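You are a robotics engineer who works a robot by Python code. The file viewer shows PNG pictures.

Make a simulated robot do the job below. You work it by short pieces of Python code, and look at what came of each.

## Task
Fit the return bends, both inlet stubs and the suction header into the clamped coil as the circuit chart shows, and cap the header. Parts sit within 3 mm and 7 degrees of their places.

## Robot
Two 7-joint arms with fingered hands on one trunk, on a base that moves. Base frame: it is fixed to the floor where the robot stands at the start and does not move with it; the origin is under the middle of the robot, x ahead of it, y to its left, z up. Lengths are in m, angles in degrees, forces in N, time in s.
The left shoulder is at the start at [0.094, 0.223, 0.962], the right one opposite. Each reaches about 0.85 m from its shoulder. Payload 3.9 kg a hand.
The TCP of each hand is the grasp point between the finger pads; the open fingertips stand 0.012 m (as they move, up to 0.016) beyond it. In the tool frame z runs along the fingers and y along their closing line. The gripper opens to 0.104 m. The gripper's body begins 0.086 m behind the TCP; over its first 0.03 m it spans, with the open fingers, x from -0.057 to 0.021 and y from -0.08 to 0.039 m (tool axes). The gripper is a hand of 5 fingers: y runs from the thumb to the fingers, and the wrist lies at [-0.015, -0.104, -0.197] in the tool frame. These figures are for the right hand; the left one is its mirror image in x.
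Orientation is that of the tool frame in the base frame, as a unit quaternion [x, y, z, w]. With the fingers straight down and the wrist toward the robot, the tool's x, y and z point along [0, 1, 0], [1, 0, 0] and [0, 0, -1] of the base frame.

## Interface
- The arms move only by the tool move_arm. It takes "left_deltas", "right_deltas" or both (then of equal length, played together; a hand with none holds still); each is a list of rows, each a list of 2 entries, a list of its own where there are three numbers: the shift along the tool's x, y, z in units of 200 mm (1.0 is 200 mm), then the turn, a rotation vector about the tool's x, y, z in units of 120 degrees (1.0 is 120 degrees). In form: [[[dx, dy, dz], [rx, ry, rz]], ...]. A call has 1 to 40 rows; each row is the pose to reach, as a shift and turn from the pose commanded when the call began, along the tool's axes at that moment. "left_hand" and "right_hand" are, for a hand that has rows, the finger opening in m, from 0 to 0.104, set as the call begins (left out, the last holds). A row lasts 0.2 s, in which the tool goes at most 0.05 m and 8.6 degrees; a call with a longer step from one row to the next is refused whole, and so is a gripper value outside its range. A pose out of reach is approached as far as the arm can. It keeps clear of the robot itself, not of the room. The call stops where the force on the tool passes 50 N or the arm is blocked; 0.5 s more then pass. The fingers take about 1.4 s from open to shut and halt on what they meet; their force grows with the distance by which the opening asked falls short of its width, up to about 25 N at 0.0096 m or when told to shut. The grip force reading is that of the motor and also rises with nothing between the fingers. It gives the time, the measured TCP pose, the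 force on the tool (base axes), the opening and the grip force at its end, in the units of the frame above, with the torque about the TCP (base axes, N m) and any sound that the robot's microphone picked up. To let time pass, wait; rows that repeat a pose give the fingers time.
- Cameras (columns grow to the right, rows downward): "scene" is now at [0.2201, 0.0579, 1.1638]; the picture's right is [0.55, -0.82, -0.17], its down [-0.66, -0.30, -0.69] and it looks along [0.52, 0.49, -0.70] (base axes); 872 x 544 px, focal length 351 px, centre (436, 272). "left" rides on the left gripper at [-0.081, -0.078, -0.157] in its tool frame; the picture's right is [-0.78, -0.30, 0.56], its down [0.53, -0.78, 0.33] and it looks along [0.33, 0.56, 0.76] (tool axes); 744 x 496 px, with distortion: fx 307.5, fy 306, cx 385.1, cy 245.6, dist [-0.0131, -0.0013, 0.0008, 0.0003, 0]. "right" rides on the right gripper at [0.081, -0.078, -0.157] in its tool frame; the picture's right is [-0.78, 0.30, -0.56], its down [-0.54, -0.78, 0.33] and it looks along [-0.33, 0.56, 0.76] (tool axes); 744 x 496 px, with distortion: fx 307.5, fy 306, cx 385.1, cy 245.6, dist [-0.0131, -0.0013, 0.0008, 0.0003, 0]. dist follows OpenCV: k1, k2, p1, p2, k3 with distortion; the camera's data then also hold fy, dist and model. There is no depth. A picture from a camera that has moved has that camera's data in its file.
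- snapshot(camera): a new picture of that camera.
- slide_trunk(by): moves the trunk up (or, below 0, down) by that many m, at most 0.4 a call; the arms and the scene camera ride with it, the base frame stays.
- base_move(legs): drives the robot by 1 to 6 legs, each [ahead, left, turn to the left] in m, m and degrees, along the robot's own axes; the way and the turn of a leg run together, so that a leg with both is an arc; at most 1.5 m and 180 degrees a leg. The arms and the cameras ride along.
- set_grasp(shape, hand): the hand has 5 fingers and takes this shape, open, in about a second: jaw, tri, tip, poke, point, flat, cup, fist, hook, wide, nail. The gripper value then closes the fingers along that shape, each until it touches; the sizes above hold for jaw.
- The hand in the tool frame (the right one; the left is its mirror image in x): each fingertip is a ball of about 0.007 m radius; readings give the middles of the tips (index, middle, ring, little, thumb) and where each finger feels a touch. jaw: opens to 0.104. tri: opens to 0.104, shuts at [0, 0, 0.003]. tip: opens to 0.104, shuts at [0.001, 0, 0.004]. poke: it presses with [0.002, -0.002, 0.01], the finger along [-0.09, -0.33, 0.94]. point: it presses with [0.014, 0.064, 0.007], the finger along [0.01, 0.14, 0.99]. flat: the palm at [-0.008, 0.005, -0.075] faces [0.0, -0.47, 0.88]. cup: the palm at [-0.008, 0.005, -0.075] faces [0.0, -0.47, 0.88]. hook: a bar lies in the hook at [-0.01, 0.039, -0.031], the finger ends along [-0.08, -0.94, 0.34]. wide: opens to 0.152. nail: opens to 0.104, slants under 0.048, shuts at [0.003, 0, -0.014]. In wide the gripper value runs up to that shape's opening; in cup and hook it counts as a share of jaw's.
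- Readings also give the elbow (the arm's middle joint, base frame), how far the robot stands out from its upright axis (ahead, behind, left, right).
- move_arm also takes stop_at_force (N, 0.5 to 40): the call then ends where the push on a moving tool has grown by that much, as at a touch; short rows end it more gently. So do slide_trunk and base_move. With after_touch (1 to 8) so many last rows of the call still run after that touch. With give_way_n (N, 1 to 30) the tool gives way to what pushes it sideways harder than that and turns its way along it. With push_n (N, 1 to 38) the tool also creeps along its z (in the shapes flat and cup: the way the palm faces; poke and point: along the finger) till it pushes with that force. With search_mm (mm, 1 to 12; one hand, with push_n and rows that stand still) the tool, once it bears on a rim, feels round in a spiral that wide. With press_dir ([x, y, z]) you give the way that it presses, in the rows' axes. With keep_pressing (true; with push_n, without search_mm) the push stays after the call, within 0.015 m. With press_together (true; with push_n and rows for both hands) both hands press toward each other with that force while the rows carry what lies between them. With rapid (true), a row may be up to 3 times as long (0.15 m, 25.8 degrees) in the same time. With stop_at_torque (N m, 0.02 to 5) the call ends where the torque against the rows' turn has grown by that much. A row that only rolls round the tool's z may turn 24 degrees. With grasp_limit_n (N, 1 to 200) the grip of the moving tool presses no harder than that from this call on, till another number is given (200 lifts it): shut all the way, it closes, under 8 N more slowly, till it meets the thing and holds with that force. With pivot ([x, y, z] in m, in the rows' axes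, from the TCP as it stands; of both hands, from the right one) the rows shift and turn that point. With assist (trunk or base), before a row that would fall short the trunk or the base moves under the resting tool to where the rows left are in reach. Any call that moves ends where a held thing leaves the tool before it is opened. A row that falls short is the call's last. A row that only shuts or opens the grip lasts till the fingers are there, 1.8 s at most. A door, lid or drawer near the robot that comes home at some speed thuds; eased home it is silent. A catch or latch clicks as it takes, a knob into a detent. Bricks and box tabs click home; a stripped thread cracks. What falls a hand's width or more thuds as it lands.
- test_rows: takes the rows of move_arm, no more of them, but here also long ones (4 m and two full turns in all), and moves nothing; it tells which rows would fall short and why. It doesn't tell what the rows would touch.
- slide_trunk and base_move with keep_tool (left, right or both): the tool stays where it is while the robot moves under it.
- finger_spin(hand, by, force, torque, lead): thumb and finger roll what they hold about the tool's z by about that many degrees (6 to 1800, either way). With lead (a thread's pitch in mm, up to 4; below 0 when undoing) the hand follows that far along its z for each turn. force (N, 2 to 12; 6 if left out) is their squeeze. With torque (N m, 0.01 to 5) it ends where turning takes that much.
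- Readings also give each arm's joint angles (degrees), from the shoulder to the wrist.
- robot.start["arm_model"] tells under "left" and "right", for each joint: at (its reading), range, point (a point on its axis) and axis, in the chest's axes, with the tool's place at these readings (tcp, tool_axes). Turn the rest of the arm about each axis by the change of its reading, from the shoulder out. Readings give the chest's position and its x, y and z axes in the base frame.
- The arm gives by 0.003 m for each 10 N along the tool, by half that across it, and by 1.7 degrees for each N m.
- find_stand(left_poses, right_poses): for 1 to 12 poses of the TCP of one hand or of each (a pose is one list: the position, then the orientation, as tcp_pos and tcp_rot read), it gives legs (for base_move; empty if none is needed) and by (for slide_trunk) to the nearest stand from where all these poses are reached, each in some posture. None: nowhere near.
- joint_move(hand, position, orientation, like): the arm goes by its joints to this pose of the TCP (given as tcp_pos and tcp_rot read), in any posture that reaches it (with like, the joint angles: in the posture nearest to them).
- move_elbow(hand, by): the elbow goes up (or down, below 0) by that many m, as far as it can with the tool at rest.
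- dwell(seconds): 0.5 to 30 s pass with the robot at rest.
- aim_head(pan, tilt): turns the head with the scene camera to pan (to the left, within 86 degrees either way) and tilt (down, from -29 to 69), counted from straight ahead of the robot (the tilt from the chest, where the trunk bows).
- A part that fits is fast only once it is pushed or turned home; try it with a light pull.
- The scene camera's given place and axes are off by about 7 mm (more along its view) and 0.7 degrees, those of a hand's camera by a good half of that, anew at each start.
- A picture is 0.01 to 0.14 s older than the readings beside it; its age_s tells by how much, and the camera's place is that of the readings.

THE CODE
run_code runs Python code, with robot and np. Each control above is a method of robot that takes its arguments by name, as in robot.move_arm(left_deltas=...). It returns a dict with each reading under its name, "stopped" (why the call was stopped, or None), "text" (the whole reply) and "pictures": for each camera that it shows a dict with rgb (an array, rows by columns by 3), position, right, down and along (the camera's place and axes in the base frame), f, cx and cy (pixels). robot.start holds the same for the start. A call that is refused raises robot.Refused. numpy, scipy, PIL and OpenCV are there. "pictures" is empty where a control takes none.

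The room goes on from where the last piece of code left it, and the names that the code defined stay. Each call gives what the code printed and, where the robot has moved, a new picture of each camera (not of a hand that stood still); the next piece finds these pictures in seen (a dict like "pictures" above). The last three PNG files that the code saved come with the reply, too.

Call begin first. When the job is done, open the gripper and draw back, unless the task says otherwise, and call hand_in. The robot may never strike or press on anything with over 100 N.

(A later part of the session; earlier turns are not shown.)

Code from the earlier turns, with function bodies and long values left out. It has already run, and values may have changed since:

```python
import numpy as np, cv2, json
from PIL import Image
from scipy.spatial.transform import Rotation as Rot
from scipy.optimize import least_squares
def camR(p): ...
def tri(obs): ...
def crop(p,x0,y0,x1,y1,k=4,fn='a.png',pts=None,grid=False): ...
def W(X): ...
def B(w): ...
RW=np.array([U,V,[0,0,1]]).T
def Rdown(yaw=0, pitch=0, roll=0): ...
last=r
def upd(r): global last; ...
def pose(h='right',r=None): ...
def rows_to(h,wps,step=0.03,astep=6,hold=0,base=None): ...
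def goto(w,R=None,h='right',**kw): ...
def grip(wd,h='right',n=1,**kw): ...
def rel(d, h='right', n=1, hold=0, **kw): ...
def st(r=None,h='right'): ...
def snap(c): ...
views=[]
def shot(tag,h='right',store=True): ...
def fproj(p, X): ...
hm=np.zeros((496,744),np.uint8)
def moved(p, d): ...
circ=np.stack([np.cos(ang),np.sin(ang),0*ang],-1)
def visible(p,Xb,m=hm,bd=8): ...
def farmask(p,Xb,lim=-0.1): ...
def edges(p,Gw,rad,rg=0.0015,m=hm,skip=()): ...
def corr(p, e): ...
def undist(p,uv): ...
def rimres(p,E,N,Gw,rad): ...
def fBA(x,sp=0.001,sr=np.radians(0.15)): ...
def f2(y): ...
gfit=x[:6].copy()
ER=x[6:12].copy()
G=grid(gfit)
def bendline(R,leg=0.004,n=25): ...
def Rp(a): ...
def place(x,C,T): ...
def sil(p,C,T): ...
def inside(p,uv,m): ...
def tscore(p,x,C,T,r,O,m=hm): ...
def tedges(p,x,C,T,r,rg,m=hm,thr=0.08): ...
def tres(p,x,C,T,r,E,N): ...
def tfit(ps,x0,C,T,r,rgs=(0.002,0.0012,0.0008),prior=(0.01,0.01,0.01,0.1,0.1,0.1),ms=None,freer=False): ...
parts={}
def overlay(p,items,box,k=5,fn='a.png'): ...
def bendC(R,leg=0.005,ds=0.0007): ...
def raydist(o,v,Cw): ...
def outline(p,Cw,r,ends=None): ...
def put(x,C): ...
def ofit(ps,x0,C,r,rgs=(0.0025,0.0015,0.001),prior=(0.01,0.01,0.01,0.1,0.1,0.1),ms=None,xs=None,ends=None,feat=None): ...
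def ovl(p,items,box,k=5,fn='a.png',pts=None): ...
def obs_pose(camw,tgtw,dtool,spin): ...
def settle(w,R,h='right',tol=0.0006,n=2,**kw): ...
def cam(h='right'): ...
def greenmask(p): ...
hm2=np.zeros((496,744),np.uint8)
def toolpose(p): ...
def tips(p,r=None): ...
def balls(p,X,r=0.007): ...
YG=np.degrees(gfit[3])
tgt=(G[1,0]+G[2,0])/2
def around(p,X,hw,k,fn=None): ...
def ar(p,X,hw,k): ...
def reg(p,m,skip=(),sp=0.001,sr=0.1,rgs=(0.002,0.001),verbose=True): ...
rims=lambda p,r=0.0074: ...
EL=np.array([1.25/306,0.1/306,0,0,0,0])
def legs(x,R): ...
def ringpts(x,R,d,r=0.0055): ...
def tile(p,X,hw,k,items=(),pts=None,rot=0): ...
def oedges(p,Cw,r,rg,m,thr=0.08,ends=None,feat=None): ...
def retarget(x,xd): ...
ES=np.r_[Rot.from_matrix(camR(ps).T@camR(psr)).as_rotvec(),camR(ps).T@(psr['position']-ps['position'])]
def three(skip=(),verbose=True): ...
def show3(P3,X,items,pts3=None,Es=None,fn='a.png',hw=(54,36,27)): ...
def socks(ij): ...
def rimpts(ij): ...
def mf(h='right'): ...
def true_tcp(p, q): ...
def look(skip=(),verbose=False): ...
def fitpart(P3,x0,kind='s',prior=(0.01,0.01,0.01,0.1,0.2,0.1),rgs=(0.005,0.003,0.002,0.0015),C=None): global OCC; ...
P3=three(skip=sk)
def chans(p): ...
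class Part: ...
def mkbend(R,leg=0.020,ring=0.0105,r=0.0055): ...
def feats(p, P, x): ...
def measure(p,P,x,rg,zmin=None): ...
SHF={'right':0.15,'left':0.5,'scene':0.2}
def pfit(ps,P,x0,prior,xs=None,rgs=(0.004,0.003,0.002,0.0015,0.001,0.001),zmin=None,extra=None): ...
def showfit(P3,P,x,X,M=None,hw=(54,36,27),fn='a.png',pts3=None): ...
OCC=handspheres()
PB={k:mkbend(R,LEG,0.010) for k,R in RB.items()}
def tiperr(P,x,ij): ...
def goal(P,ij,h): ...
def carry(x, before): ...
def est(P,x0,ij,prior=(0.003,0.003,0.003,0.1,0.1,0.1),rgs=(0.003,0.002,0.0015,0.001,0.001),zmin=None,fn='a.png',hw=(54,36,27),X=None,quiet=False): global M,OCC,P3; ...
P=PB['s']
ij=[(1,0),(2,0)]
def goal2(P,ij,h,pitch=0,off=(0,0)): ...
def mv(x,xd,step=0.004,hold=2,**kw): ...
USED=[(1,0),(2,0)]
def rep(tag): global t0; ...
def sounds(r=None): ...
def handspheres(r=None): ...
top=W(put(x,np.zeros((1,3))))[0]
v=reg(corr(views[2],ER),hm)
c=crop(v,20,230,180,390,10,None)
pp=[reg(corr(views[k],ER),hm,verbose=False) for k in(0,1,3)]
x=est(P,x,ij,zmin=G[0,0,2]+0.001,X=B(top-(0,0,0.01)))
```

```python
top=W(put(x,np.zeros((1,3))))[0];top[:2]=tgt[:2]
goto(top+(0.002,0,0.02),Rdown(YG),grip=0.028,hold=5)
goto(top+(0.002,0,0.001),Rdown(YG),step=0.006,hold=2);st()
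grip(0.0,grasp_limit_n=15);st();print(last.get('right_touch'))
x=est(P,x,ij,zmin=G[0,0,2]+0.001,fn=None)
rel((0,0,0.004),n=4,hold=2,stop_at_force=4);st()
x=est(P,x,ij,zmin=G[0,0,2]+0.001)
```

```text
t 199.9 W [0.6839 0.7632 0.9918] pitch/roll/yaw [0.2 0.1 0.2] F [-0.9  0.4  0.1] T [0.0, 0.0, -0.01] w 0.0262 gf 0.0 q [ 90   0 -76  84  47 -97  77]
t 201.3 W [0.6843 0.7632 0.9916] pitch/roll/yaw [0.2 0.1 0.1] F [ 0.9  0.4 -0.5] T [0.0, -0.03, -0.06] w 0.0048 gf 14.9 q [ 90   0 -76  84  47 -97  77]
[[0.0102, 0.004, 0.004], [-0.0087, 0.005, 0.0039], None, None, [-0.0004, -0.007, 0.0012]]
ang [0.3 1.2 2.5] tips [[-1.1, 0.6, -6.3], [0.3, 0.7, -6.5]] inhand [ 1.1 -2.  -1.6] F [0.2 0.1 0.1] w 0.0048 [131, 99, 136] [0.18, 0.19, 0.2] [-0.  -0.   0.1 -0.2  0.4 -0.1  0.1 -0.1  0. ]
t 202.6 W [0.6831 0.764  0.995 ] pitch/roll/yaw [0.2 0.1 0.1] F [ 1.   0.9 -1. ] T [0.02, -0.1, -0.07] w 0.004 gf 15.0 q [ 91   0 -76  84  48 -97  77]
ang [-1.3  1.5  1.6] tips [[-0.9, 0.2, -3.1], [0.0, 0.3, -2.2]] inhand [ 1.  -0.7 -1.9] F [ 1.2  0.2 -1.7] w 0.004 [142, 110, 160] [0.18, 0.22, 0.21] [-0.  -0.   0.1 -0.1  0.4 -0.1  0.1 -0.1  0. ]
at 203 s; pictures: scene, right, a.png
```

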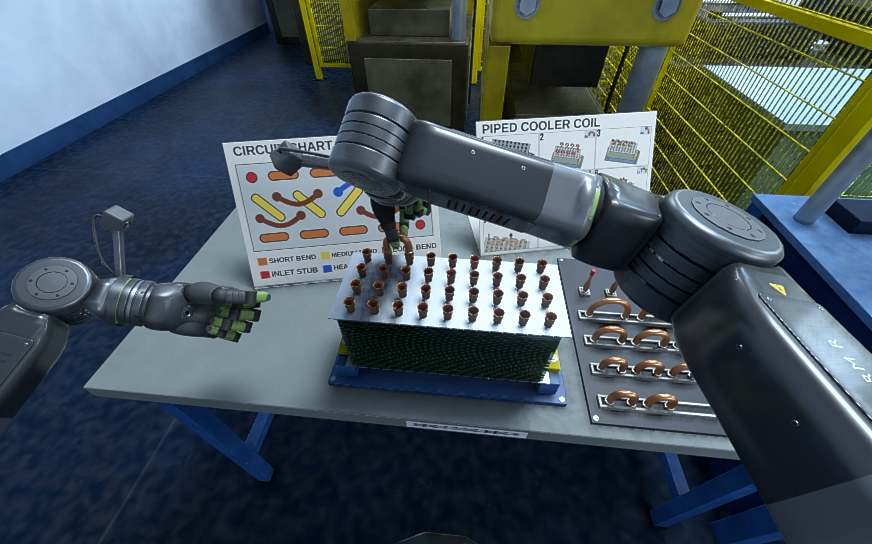

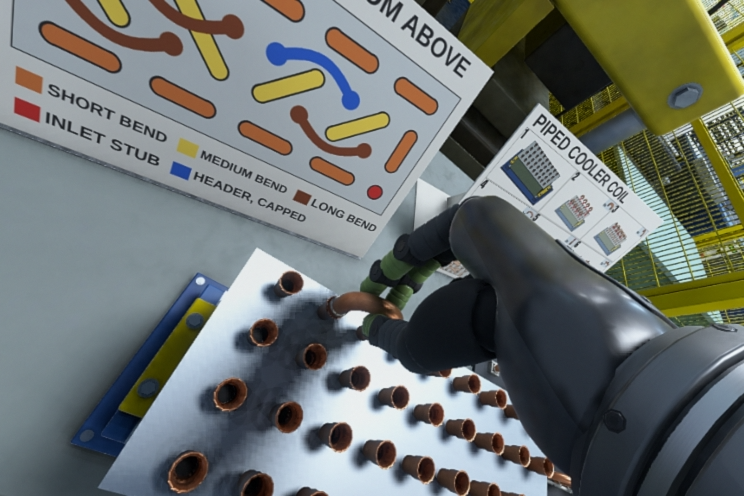

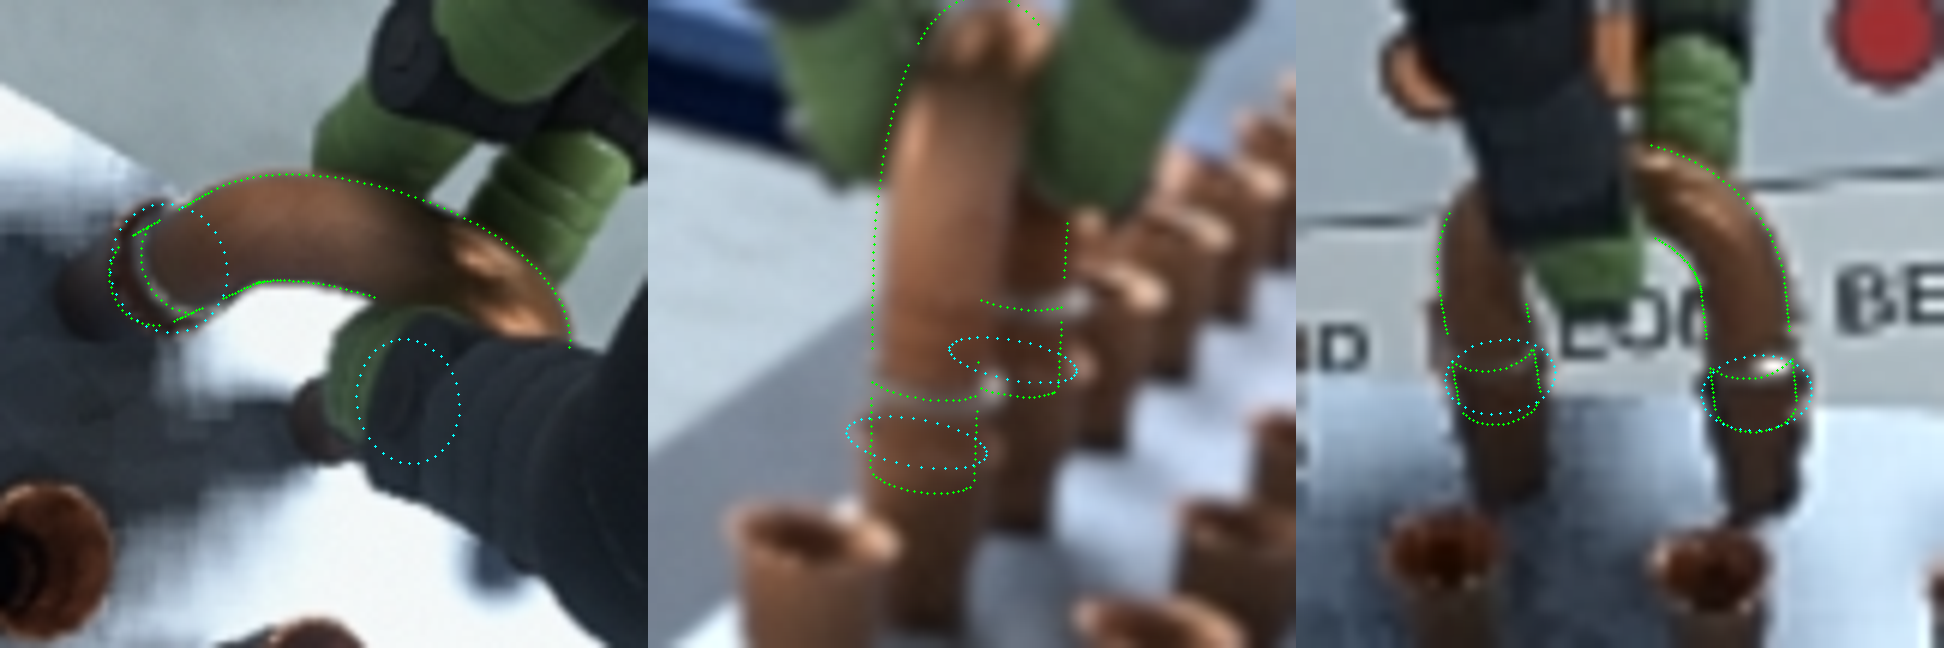

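```python
SHF['left']=0.9
rel((0,0,-0.004),n=3,hold=1,stop_at_force=3);st()
grip(0.022,n=2);st()
rel((0,0,0.04),n=4,hold=2)
x=est(P,goal2(P,ij,-0.0073),ij,zmin=G[0,0,2]+0.001)
```

```text
t 203.7 W [0.6833 0.7642 0.9912] pitch/roll/yaw [0.2 0.1 0.1] F [ 1.1  0.5 -0.6] T [0.0, -0.06, -0.05] w 0.0041 gf 15.0 q [ 91   0 -77  84  48 -96  77]
t 205.4 W [0.683  0.7643 0.9912] pitch/roll/yaw [0.1 0.1 0.2] F [0.6 0.3 0.3] T [0.01, -0.02, 0.01] w 0.021 gf 0.0 q [ 91   0 -76  84  48 -96  77]
ang [0.1 0.9 1.5] tips [[-1.2, 0.5, -6.8], [-0.4, 0.5, -6.8]] inhand [ 0.4 -1.6 38.8] F [-0.4  0.5 -0.1] w 0.021 [146, 127, 226] [0.12, 0.24, 0.17] [-0.   0.   0.1 -0.5  0.3  0.1  0.  -0.1 -0. ]
at 207 s; pictures: scene, right, a.png
```

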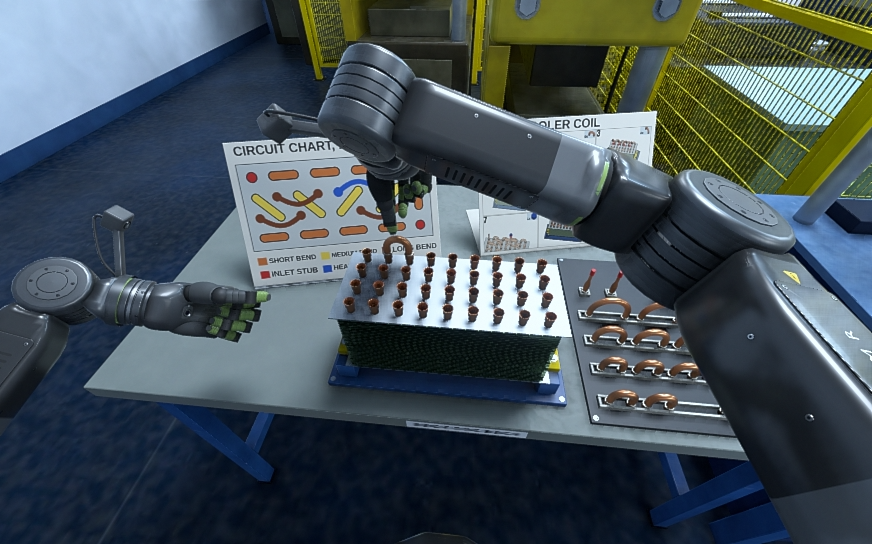

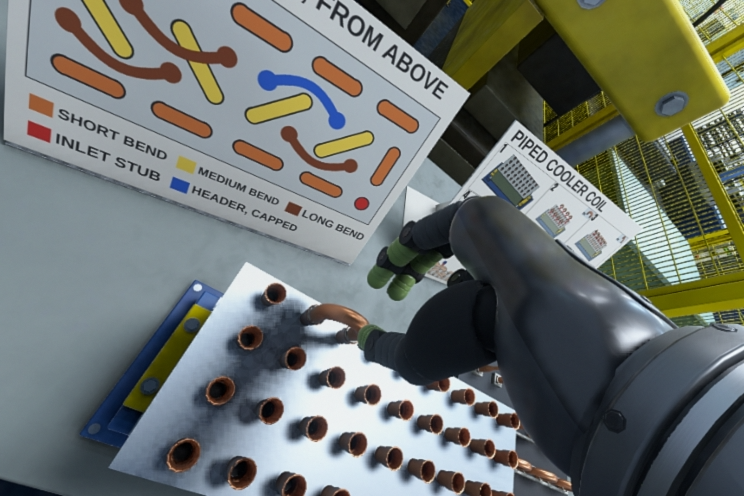

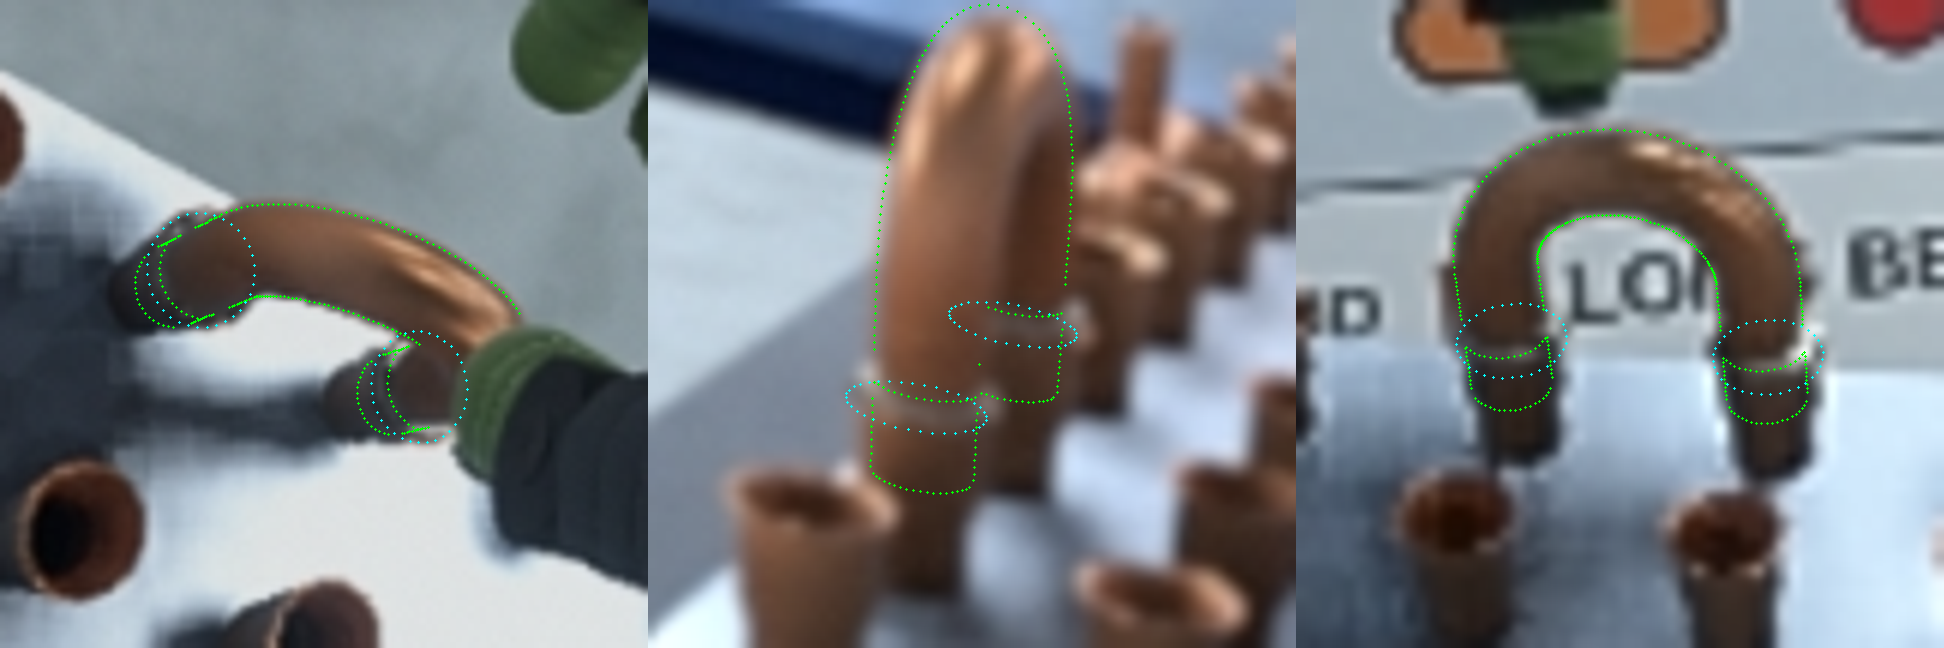

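```python
CMD={'p':pose()[0],'R':pose()[1],'n':1}
def cupdate(p,R,stopped=False,line=None):
    pm,Rm=pose()
    if stopped:
        if line is not None and np.linalg.norm(line)>1e-6:
            l=line/np.linalg.norm(line);p=p+l*((pm-p)@l);CMD['n']=min(CMD['n'],3)
            if np.linalg.norm(pm-p)>0.004 or Rot.from_matrix(Rm@R.T).magnitude()>0.02: p,R=pm,Rm;CMD['n']=0
        else: p,R=pm,Rm;CMD['n']=0
    elif np.linalg.norm(pm-p)>0.006: print('  ! off by',(W(pm-p)*1000).round(1))
    CMD['n']=min(CMD['n']+1,9);g=1/CMD['n']
    CMD['p']=p+g*(pm-p);CMD['R']=Rot.from_rotvec(g*Rot.from_matrix(Rm@R.T).as_rotvec()).as_matrix()@R
def creset(): CMD.update(p=pose()[0],R=pose()[1],n=1)
def go(wps,step=0.03,astep=6,hold=1,grip=None,**kw):
    p0,R0=CMD['p'],CMD['R'];rows=rows_to('right',wps,step,astep,hold,base=(p0,R0))
    a=dict(right_deltas=rows)
    if grip is not None:a['right_hand']=grip
    r=upd(robot.move_arm(**a,**kw))
    pe=p0+R0@np.array(rows[-1][0])*0.2;Re=R0@Rot.from_rotvec(np.radians(np.array(rows[-1][1])*120)).as_matrix()
    if r['stopped']: print('  STOPPED:',r['stopped'][:150])
    sn=sounds(r)
    if sn and not r['stopped']: print('  ',sn)
    cupdate(pe,Re,bool(r['stopped']),pe-p0);return r
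def g1(w,R=None,**kw): return go([(np.array(w,float),CMD['R'] if R is None else R)],**kw)
def gd(d,**kw): return g1(W(CMD['p'])+d,**kw)
# socket silhouette for registering the left camera
zs=np.linspace(-0.021,-0.001,30);SK=Part(np.c_[0*zs,0*zs,zs],np.interp(zs,[-0.021,-0.011,-0.008,0],[0.0055,0.0055,0.0064,0.008]),[((0,0,-0.021),0.0055,-1)],[],[(0,0,0)]);SK.T=np.tile([0,0,1.],(30,1));SK.bad=zs>1;SK.core=zs>-0.015
DONE={}
def reg2(p,items,sp=0.0008,sr=0.08,rgs=(0.002,0.001),rims=None):
    d=np.zeros(7)
    for rg in rgs:
        q=moved(p,d);Ms=[(put(x_,m_[0]),)+m_[1:] for x_,m_ in[(x_,measure(q,P_,x_,rg,zm)) for P_,x_,zm in items if visible(q,B(x_[:3]),None,3)] if len(m_[0])]
        E=edges(q,G,gfit[5],rg,rims[0],rims[1]) if rims else []
        if not Ms and len(E)<30: return p
        if Ms: Q,Eo,n2,wg,K=[np.concatenate([m_[k] for m_ in Ms]) for k in range(5)]
        N=undist(p,E[:,2:]) if len(E) else None
        def f(d):
            q=moved(p,d);out=[d[:3]/np.radians(sr),d[3:6]/sp,[d[6]/0.4]]
            if Ms: e=(((fproj(q,Q)-Eo)*n2).sum(1)+d[6]*(K<2))/0.4;out.append(0.3*wg*np.sign(e)*np.sqrt(2*np.log1p(e*e/2)))
            if len(E): rr=rimres(q,E,N,G,gfit[5])/0.25;out.append(0.4*np.sign(rr)*np.sqrt(2*np.log1p(rr*rr/2)))
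            return np.concatenate(out)
        d=least_squares(f,d,x_scale=np.r_[[0.001]*6,1]).x
    q=moved(p,d);q['regd']=W(d[3:6]);return q
def three(skip=(),verbose=False):
    global OCC
    pr=cam();pl=corr(cam('left'),EL);ps=corr(dict(snap('scene')),ES);ps['cam']='scene';OCC=handspheres()
    inst=[(P_,x_,G[0,0,2]+0.006) for P_,x_,ij_ in DONE.values() if not set(ij_)&set(skip[:len(skip)-len(USED)])]
    return (reg2(pr,inst,rims=(hm2|greenmask(pr),skip)),
            reg2(pl,[(SK,np.r_[G[0,j],0,0,0],None) for j in range(4)],sp=0.001,sr=0.05),
            reg2(ps,inst,sp=0.002,sr=0.1,rims=(None,skip)))
SHF['left']=0.5
x=est(P,goal2(P,ij,-0.0073),ij,zmin=G[0,0,2]+0.001,fn='b.png');print([p.get('regd') for p in P3])
DONE['s2']=(P,goal2(P,ij,-0.0073),ij)
ZSAFE=1.07
def pick(name,dz=0.0015,force=8,opening=0.028,off=(0.0015,0)):
    global OCC
    x=parts[name];P=PB[name[0]];w=x[:3]+(off[0],off[1],dz);c=W(CMD['p']);wps=[]
    if c[1]>0.45:
        wps=[(np.r_[c[:2],max(c[2],ZSAFE)],CMD['R']),(np.array([0.63,0.42,ZSAFE]),Rdown(0)),(np.array([max(w[0],0.60),min(w[1],0.33),0.93]),Rdown(0))]
        go(wps,step=0.04,astep=8,hold=0,grip=opening)
    go([(w+(0,0,0.045),Rdown(0)),(w+(0,0,0.02),Rdown(0))],step=0.025,hold=2,grip=opening)
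    p=cam();OCC=handspheres();xm,info,_=pfit([p],P,x,(0.003,0.005,0.0001,0.003,0.003,0.003),zmin=0.783,rgs=(0.004,0.002,0.001))
    print('tray offset',((xm-x)[:3]*1000).round(1),info['n'],info['med'])
    if abs(xm[1]-x[1])>0.0015: w[1]+=xm[1]-x[1]
    g1(w,Rdown(0),step=0.006,hold=1,stop_at_force=4)
    for k in range(5):
        e=W(pose()[0])-w
        if abs(e[2])<0.0009 and abs(e[0])<0.0015 and abs(e[1])<0.0012: break
        gd((0,0,0.002),hold=0);g1(w,Rdown(0),hold=1)
    print('grasp err',((W(pose()[0])-w)*1000).round(1))
    b=pose();r=grip(0.0,grasp_limit_n=force,n=2);print('w',r['right_gripper_width'],'gf',r['right_grip_force'],'touch',r.get('right_touch'))
    xh=x.copy();xh[1]=w[1]-off[1]
    gd((0,0,0.03),step=0.008,hold=1,stop_at_force=5);print('lifted w',last['right_gripper_width'],'F',mf())
    return carry(xh,b)
def bring(P,x,ij,h=0.012):
    xd=goal2(P,ij,h);b=pose();w,R=retarget(x,xd);c=W(CMD['p']);zs=max(ZSAFE+0.005,w[2]+0.03)
    go([(np.array([max(c[0],0.60),min(c[1],0.33),max(c[2]+0.02,0.93)]),Rdown(0)),(np.array([0.63,0.40,zs]),Rdown(0)),(np.r_[w[:2],zs],R)],step=0.03,astep=6,hold=0)
    g1(w,R,step=0.012,hold=2)
    return carry(x,b)
creset();ij=[(3,0),(4,0)]
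x=pick('s3');x=bring(P,x,ij);st()
x=est(P,x,ij)
```

```text
ang [-0.4  1.   1.4] tips [[-0.9, 0.2, -7.7], [-0.2, 0.3, -7.4]] inhand [ 0.4 -1.3 39.5] F [-0.4  0.5 -0.1] w 0.021 [148, 110, 227] [0.14, 0.19, 0.18] [ 0.   0.1  0.1 -0.6 -0.2  0.1 -0.1 -0.2  0. ]
[array([0.0002, 0.0005, 0.0003]), array([ 0.0011,  0.0003, -0.0014]), array([-0.0005, -0.0002,  0.0005])]
tray offset [ 0.3  0.5 -0. ] [129] [0.23]
grasp err [-0.9 -0.9 -0.5]
w 0.0053 gf 7.6 touch [[0.009, 0.0055, 0.0044], [-0.0088, 0.0051, 0.0052], None, None, [-0.0003, -0.0052, 0.0026]]
lifted w 0.0061 F [-0.5 -0.1  0. ]
t 226.7 W [0.6813 0.6928 1.0114] pitch/roll/yaw [ 0.2 -0.3  0.2] F [0.9 0.3 0.3] T [0.03, 0.02, -0.01] w 0.0065 gf 8.4 q [ 97  12 -81  95  57 -94  79]
ang [0.1 4.6 2.6] tips [[-4.7, -0.0, 11.0], [-3.3, 0.0, 10.9]] inhand [ 1.1 -0.   1. ] F [ 0.2  0.4 -0.3] w 0.0065 [156, 141, 217] [0.19, 0.17, 0.17] [ 0.   0.   0.2 -0.4 -0.3 -0.1 -0.  -0.2  0. ]
at 227 s; pictures: scene, right, b.png, a.png
```

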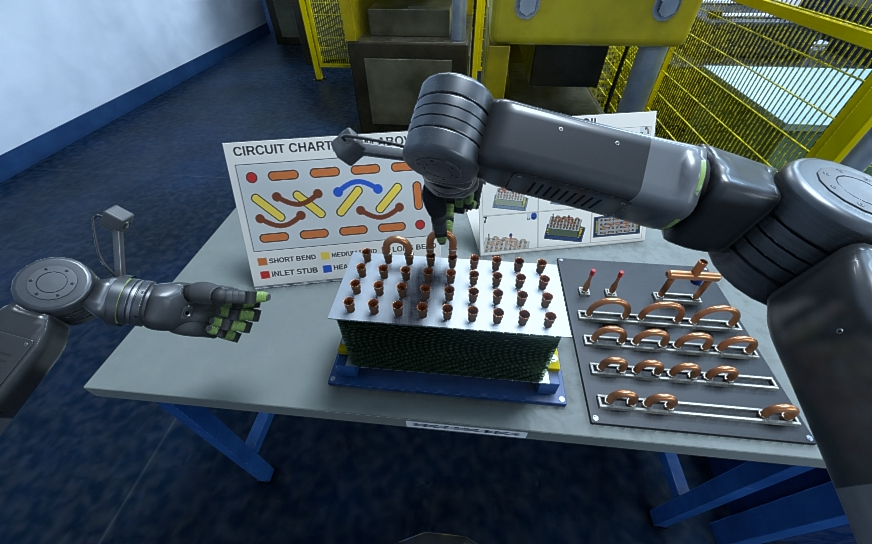

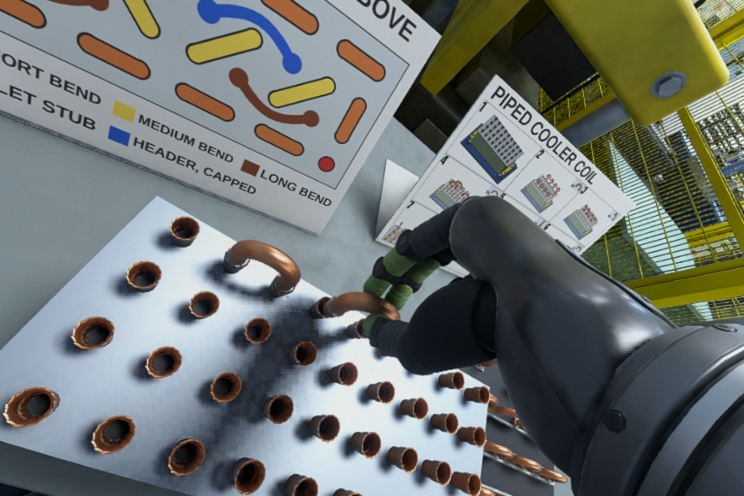

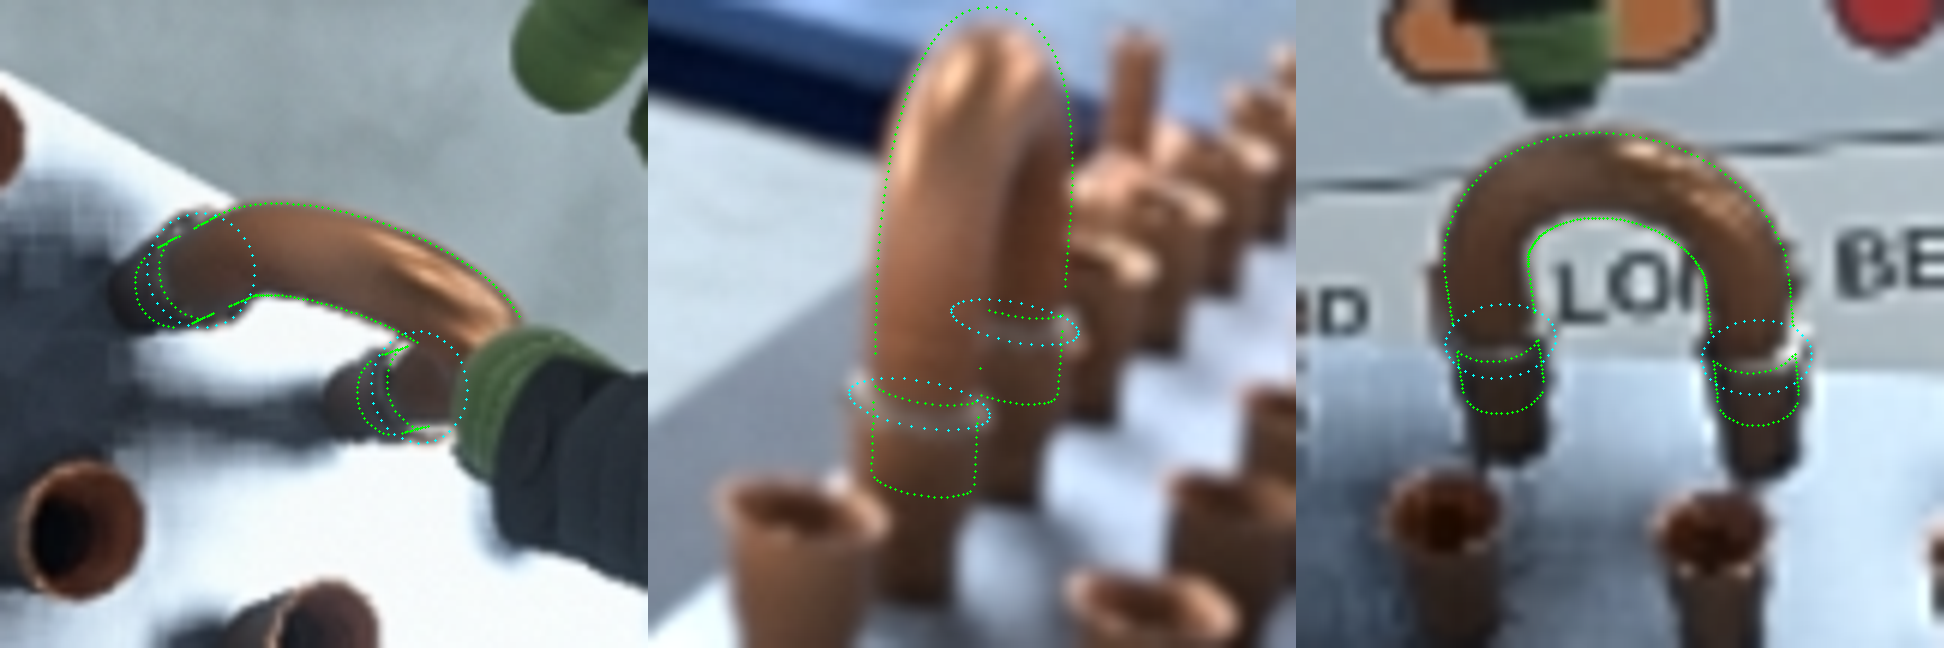

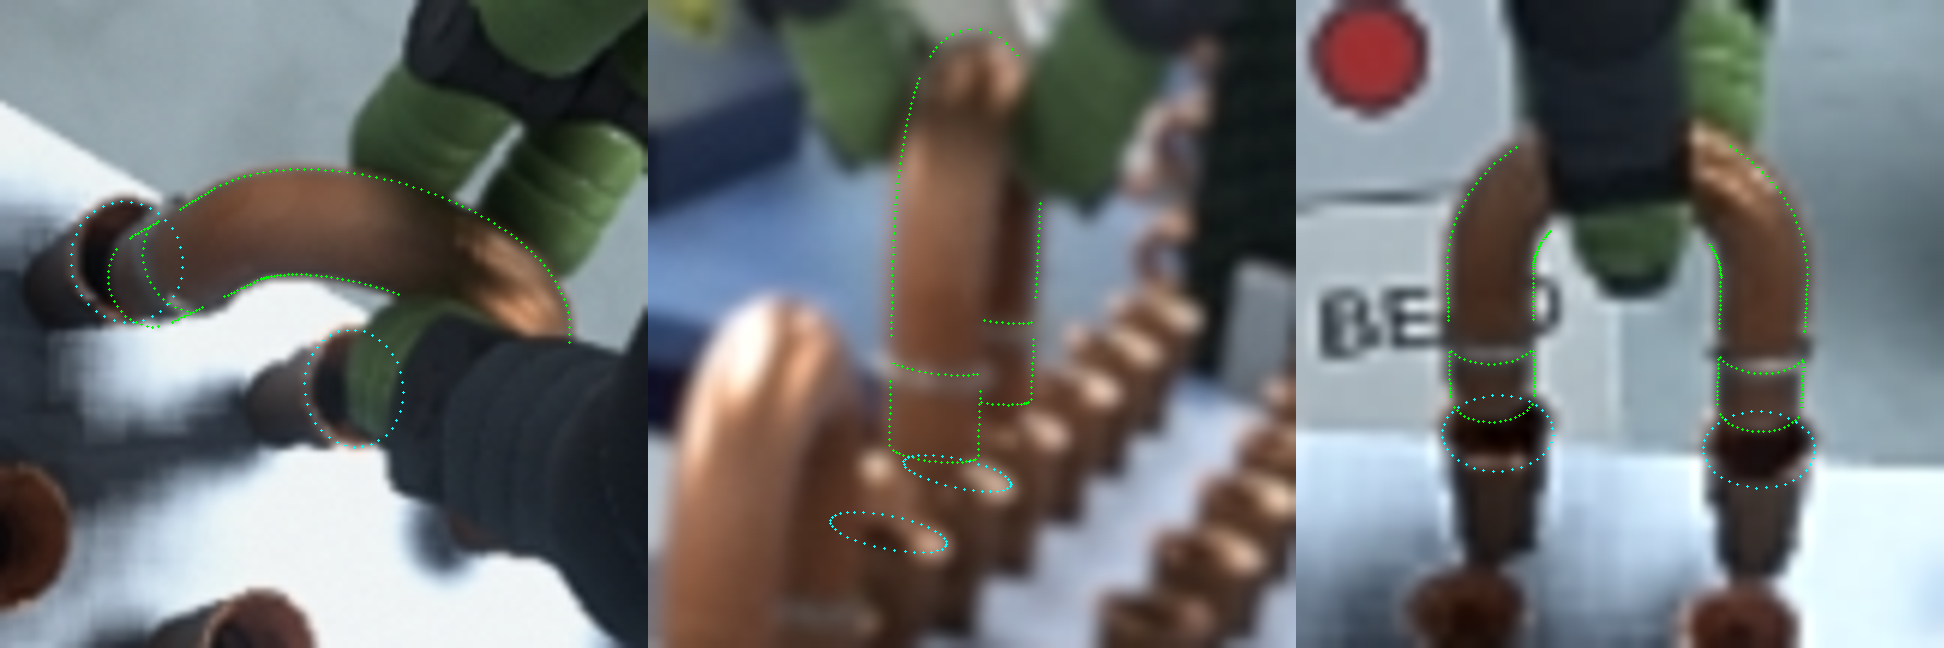

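```python
BIAS=(-0.0004,0.0001)
def seen_tool():
    p=P3[0];Rc=camR(p)@Rot.from_rotvec(ER[:3]).as_matrix().T;pc=p['position']-Rc@ER[3:6]
    return pc,Rc
# fixed nominal camera-in-tool transform, from readings
_p=shot('x',store=False);_t,_R=pose();_Rs=[];_ts=[]
for v_ in views:
    t_,R_=pose('right',v_['r']);_Rs.append(R_.T@camR(v_));_ts.append(R_.T@(v_['position']-t_))
RCT=Rot.from_matrix(np.array(_Rs)).mean().as_matrix();TCT=np.mean(_ts,0);print(TCT,np.std(_ts,0))
def tool_true():
    pc,Rc=seen_tool();R=Rc@RCT.T;return pc-R@TCT,R
def inhand(x):
    t,R=tool_true();return R.T@(B(x[:3])-t),R.T@Rp(x[3:6])
def predict(ih,t=None,R=None):
    if t is None: t,R=pose()
    return np.r_[W(t+R@ih[0]),Rot.from_matrix(RW.T@R@ih[1]).as_euler('xyz')]
def tool_for(ih,xd):
    R=Rp(xd[3:6])@ih[1].T;return W(B(xd[:3])-R@ih[0]),R
def est2(P,x0,ij,**kw):
    x=est(P,x0,ij,**kw);t,R=tool_true();CMD['p']=CMD['p']+(t-pose()[0])/max(CMD['n'],4);return x
def avg(a,b): return (a[0]+b[0])/2,Rot.from_matrix(np.array([a[1],b[1]])).mean().as_matrix()
RIM=G[0,0,2]
def align(P,ih,ij,h=0.006,pitch=0,**kw):
    g1(*tool_for(ih,goal2(P,ij,h,pitch,BIAS)),step=0.005,astep=3,hold=2)
    x=est2(P,predict(ih),ij,**kw);ih2=inhand(x)
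    d=np.linalg.norm((ih2[0]+ih2[1]@P.tips.T.mean(1))-(ih[0]+ih[1]@P.tips.T.mean(1)))
    return x,(avg(ih,ih2) if d<0.001 else ih2),d
def tap(P,ih,ij,h=-0.003,pitch=0,**kw):
    w,R=tool_for(ih,goal2(P,ij,h,pitch,BIAS));g1(w,R,step=0.0015,astep=3,hold=1,stop_at_force=2.0)
    x=est2(P,predict(ih),ij,zmin=RIM+0.001,**kw);te=tiperr(P,x,ij)
    push=(W(put(x,P.tips))-W(put(predict(ih,*tool_true()),P.tips)))*1000
    print('   pushed in hand',push.round(1).tolist())
    return x,te,push
ih=inhand(x)
x,ih,d=align(P,ih,ij,fn='b.png');print(d,(W(CMD['p'])-W(tool_true()[0]))*1000)
x,te,push=tap(P,ih,ij)
```

```text
[ 0.081  -0.0782 -0.1573] [0.0009 0.001  0.0008]
ang [ 0.8 -0.2  0.9] tips [[-0.9, 0.3, 5.6], [-0.5, 0.3, 5.1]] inhand [-0.9 -0.2  2.2] F [ 0.2  0.1 -0.5] w 0.0065 [138, 122, 204] [0.13, 0.2, 0.16] [ 0.   0.   0.1 -0.4 -0.   0.  -0.1 -0.1  0. ]
0.0007519090326612114 [ 0.644  -0.1953  0.218 ]
ang [ 0.2 -0.4  1. ] tips [[0.0, 0.7, -2.5], [0.5, 0.7, -2.7]] inhand [-0.8 -1.6  1.3] F [ 0.7 -0.  -0.3] w 0.0066 [134, 97, 168] [0.15, 0.31, 0.16] [-0.   0.   0.1 -0.3 -0.2 -0.   0.  -0.1 -0. ]
   pushed in hand [[-0.0, 0.4, 0.4], [0.5, 0.4, 0.1]]
at 229 s; pictures: scene, right, b.png, a.png
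```

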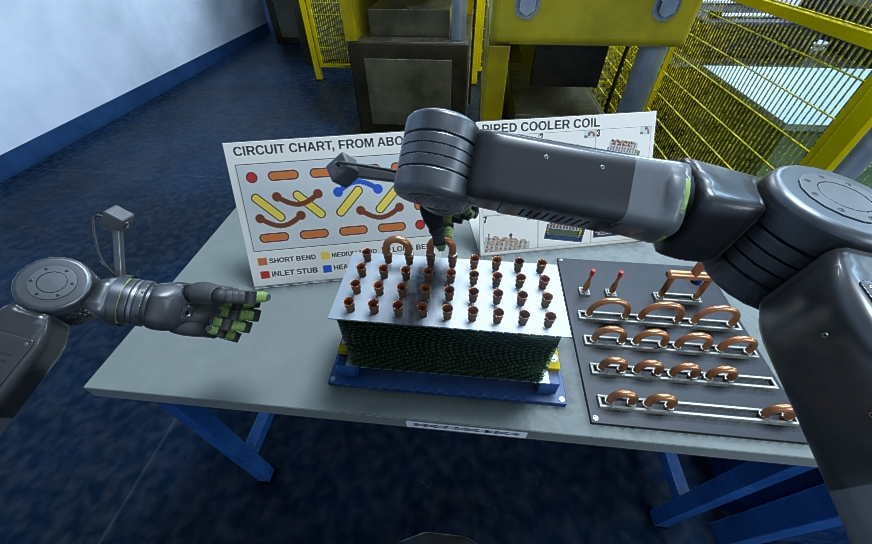

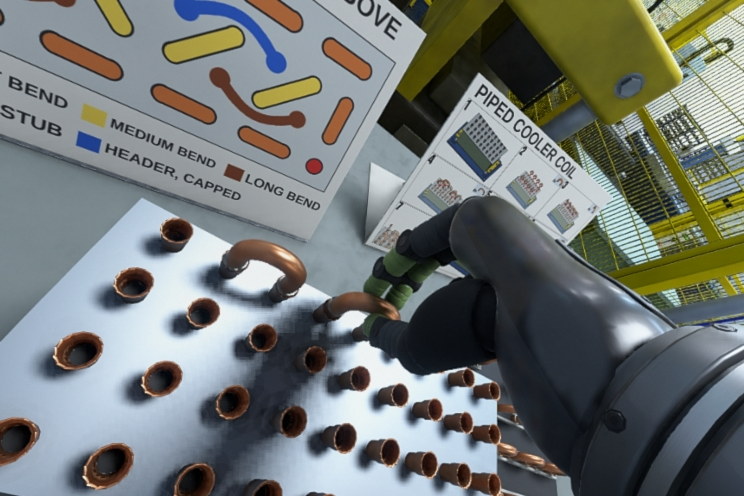

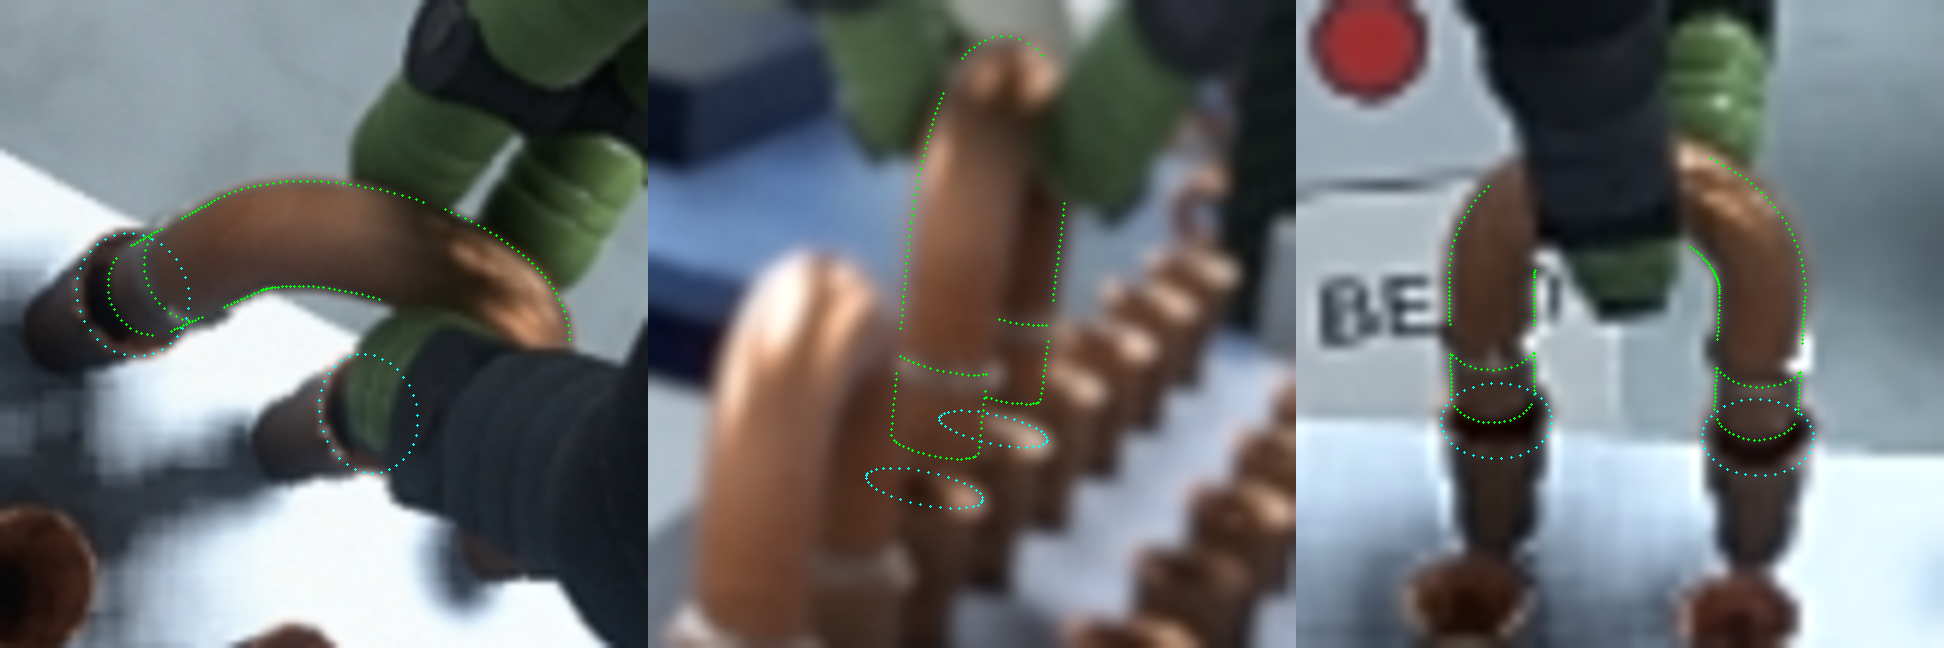

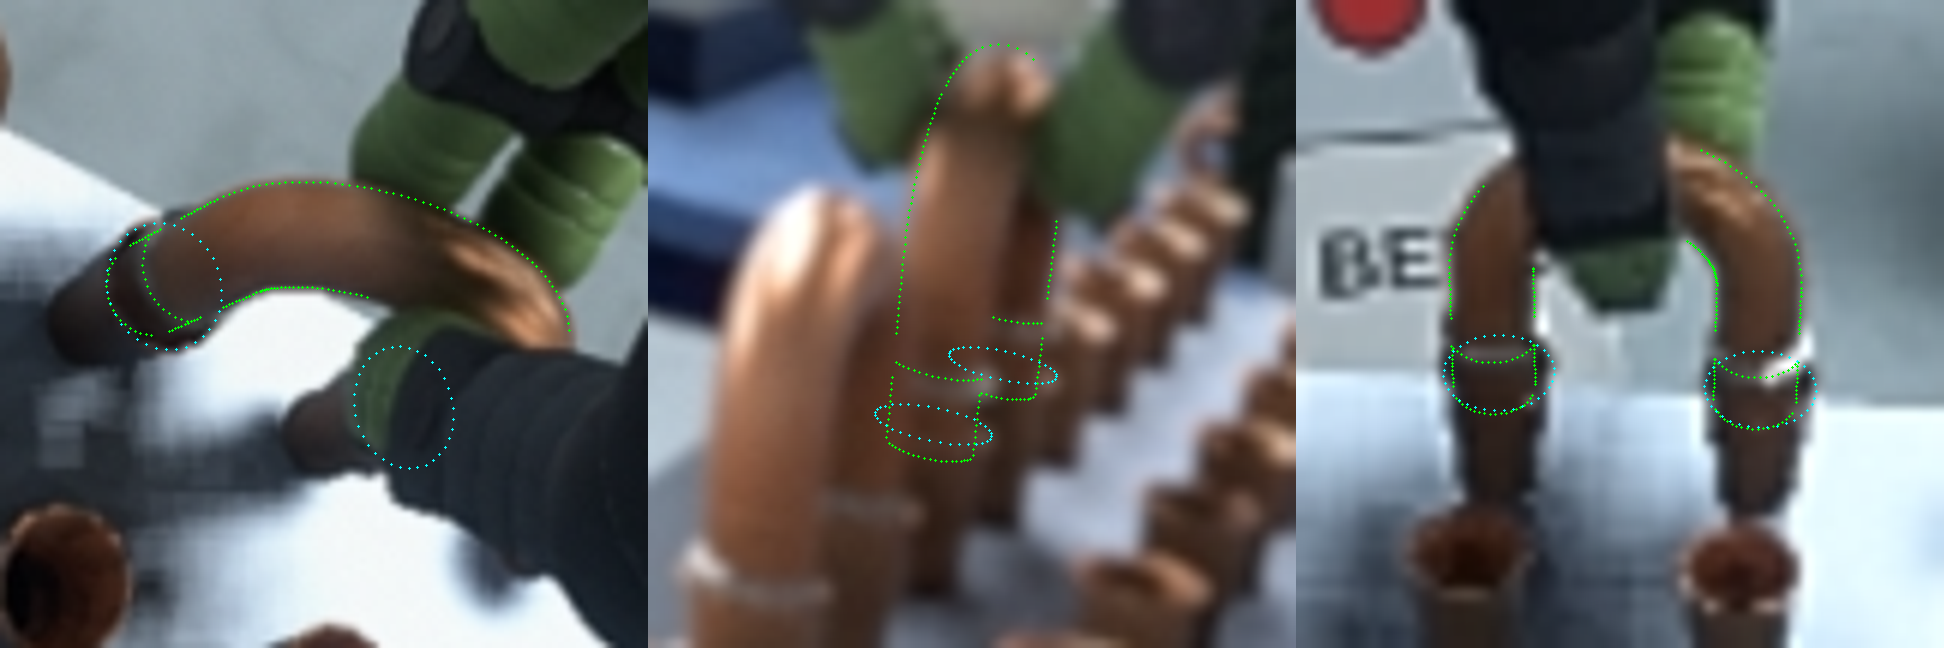

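```python
SEAT=-0.0073
def finish(name,P,ih,ij,opening=0.02,h=-0.007,fn='a.png'):
    w,R=tool_for(ih,goal2(P,ij,h,0,BIAS));g1(w,R,step=0.0015,astep=3,hold=1,stop_at_force=2.5)
    x=est2(P,predict(ih),ij,zmin=RIM+0.001,fn='c.png');te=tiperr(P,x,ij)
    if te[:,2].max()>-4 or abs(te[:,:2]).max()>2.2: print('NOT RELEASED');return False
    grip(opening,n=2);gd((0,0,0.04),step=0.01,hold=2)
    return check(name,P,ij,fn)
def check(name,P,ij,fn='a.png'):
    x=est2(P,goal2(P,ij,SEAT),ij,zmin=RIM+0.001,fn=fn);te=tiperr(P,x,ij)
    ok=te[:,2].max()<-6 and abs(te[:,:2]).max()<1.8 and abs(np.degrees(x[3:5])).max()<3
    if ok: DONE[name]=(P,goal2(P,ij,SEAT),ij);USED.extend(ij)
    print(name,'SEATED' if ok else 'CHECK');return ok
def insert(name,P,x,ij,tries=4,**kw):
    x=est2(P,x,ij,fn=None);ih=inhand(x)
    if abs(np.degrees(x[3:5])).max()>12: showfit(P3,P,x,B(x[:3]-(0,0,0.02)));print('TOO TILTED');return False,ih
    for k in range(tries):
        for n_ in range(3):
            x,ih,d=align(P,ih,ij,fn='b.png')
            if d<0.0012: break
        else: print('UNSTEADY');return False,ih
        x,te,push=tap(P,ih,ij,fn='c.png')
        if -1.8<te[:,2].max()<0.3 and abs(push).max()<0.8 and abs(te[:,:2]).max()<1.5: x,te,push=tap(P,ih,ij,h=-0.0042,fn='c.png')
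        if te[:,2].max()<-1.5 and abs(te[:,:2]).max()<2.0 and push[:,2].max()<1.3:
            return finish(name,P,ih,ij,**kw),ih
        print('tap missed');ih=inhand(x);gd((0,0,0.009),step=0.003,hold=1);x=est2(P,predict(ih),ij,fn='c.png');ih=inhand(x)
        if abs(np.degrees(x[3:5])).max()>10 or last['right_gripper_width']<0.003: print('GRIP UPSET');return False,ih
    return False,ih
finish('s3',P,ih,ij)
```

```text
ang [0.4 1.2 0.9] tips [[-0.3, 0.3, -6.2], [0.1, 0.3, -6.4]] inhand [-0.9 -1.4  0.4] F [-0.2  0.1 -1.7] w 0.0066 [128, 87, 142] [0.19, 0.22, 0.15] [ 0.   0.   0.1 -0.4 -0.3 -0.1 -0.  -0.2  0. ]
ang [0.3 0.7 0.2] tips [[-0.5, 0.1, -7.4], [-0.5, 0.1, -7.5]] inhand [ 0.7 -4.9 41.1] F [ 0.6  0.2 -0.2] w 0.0184 [164, 104, 228] [0.15, 0.18, 0.09] [-0.   0.   0.1 -0.3 -0.3 -0.1  0.  -0.2 -0. ]
s3 SEATED
at 234 s; pictures: scene, right, c.png, a.png
```

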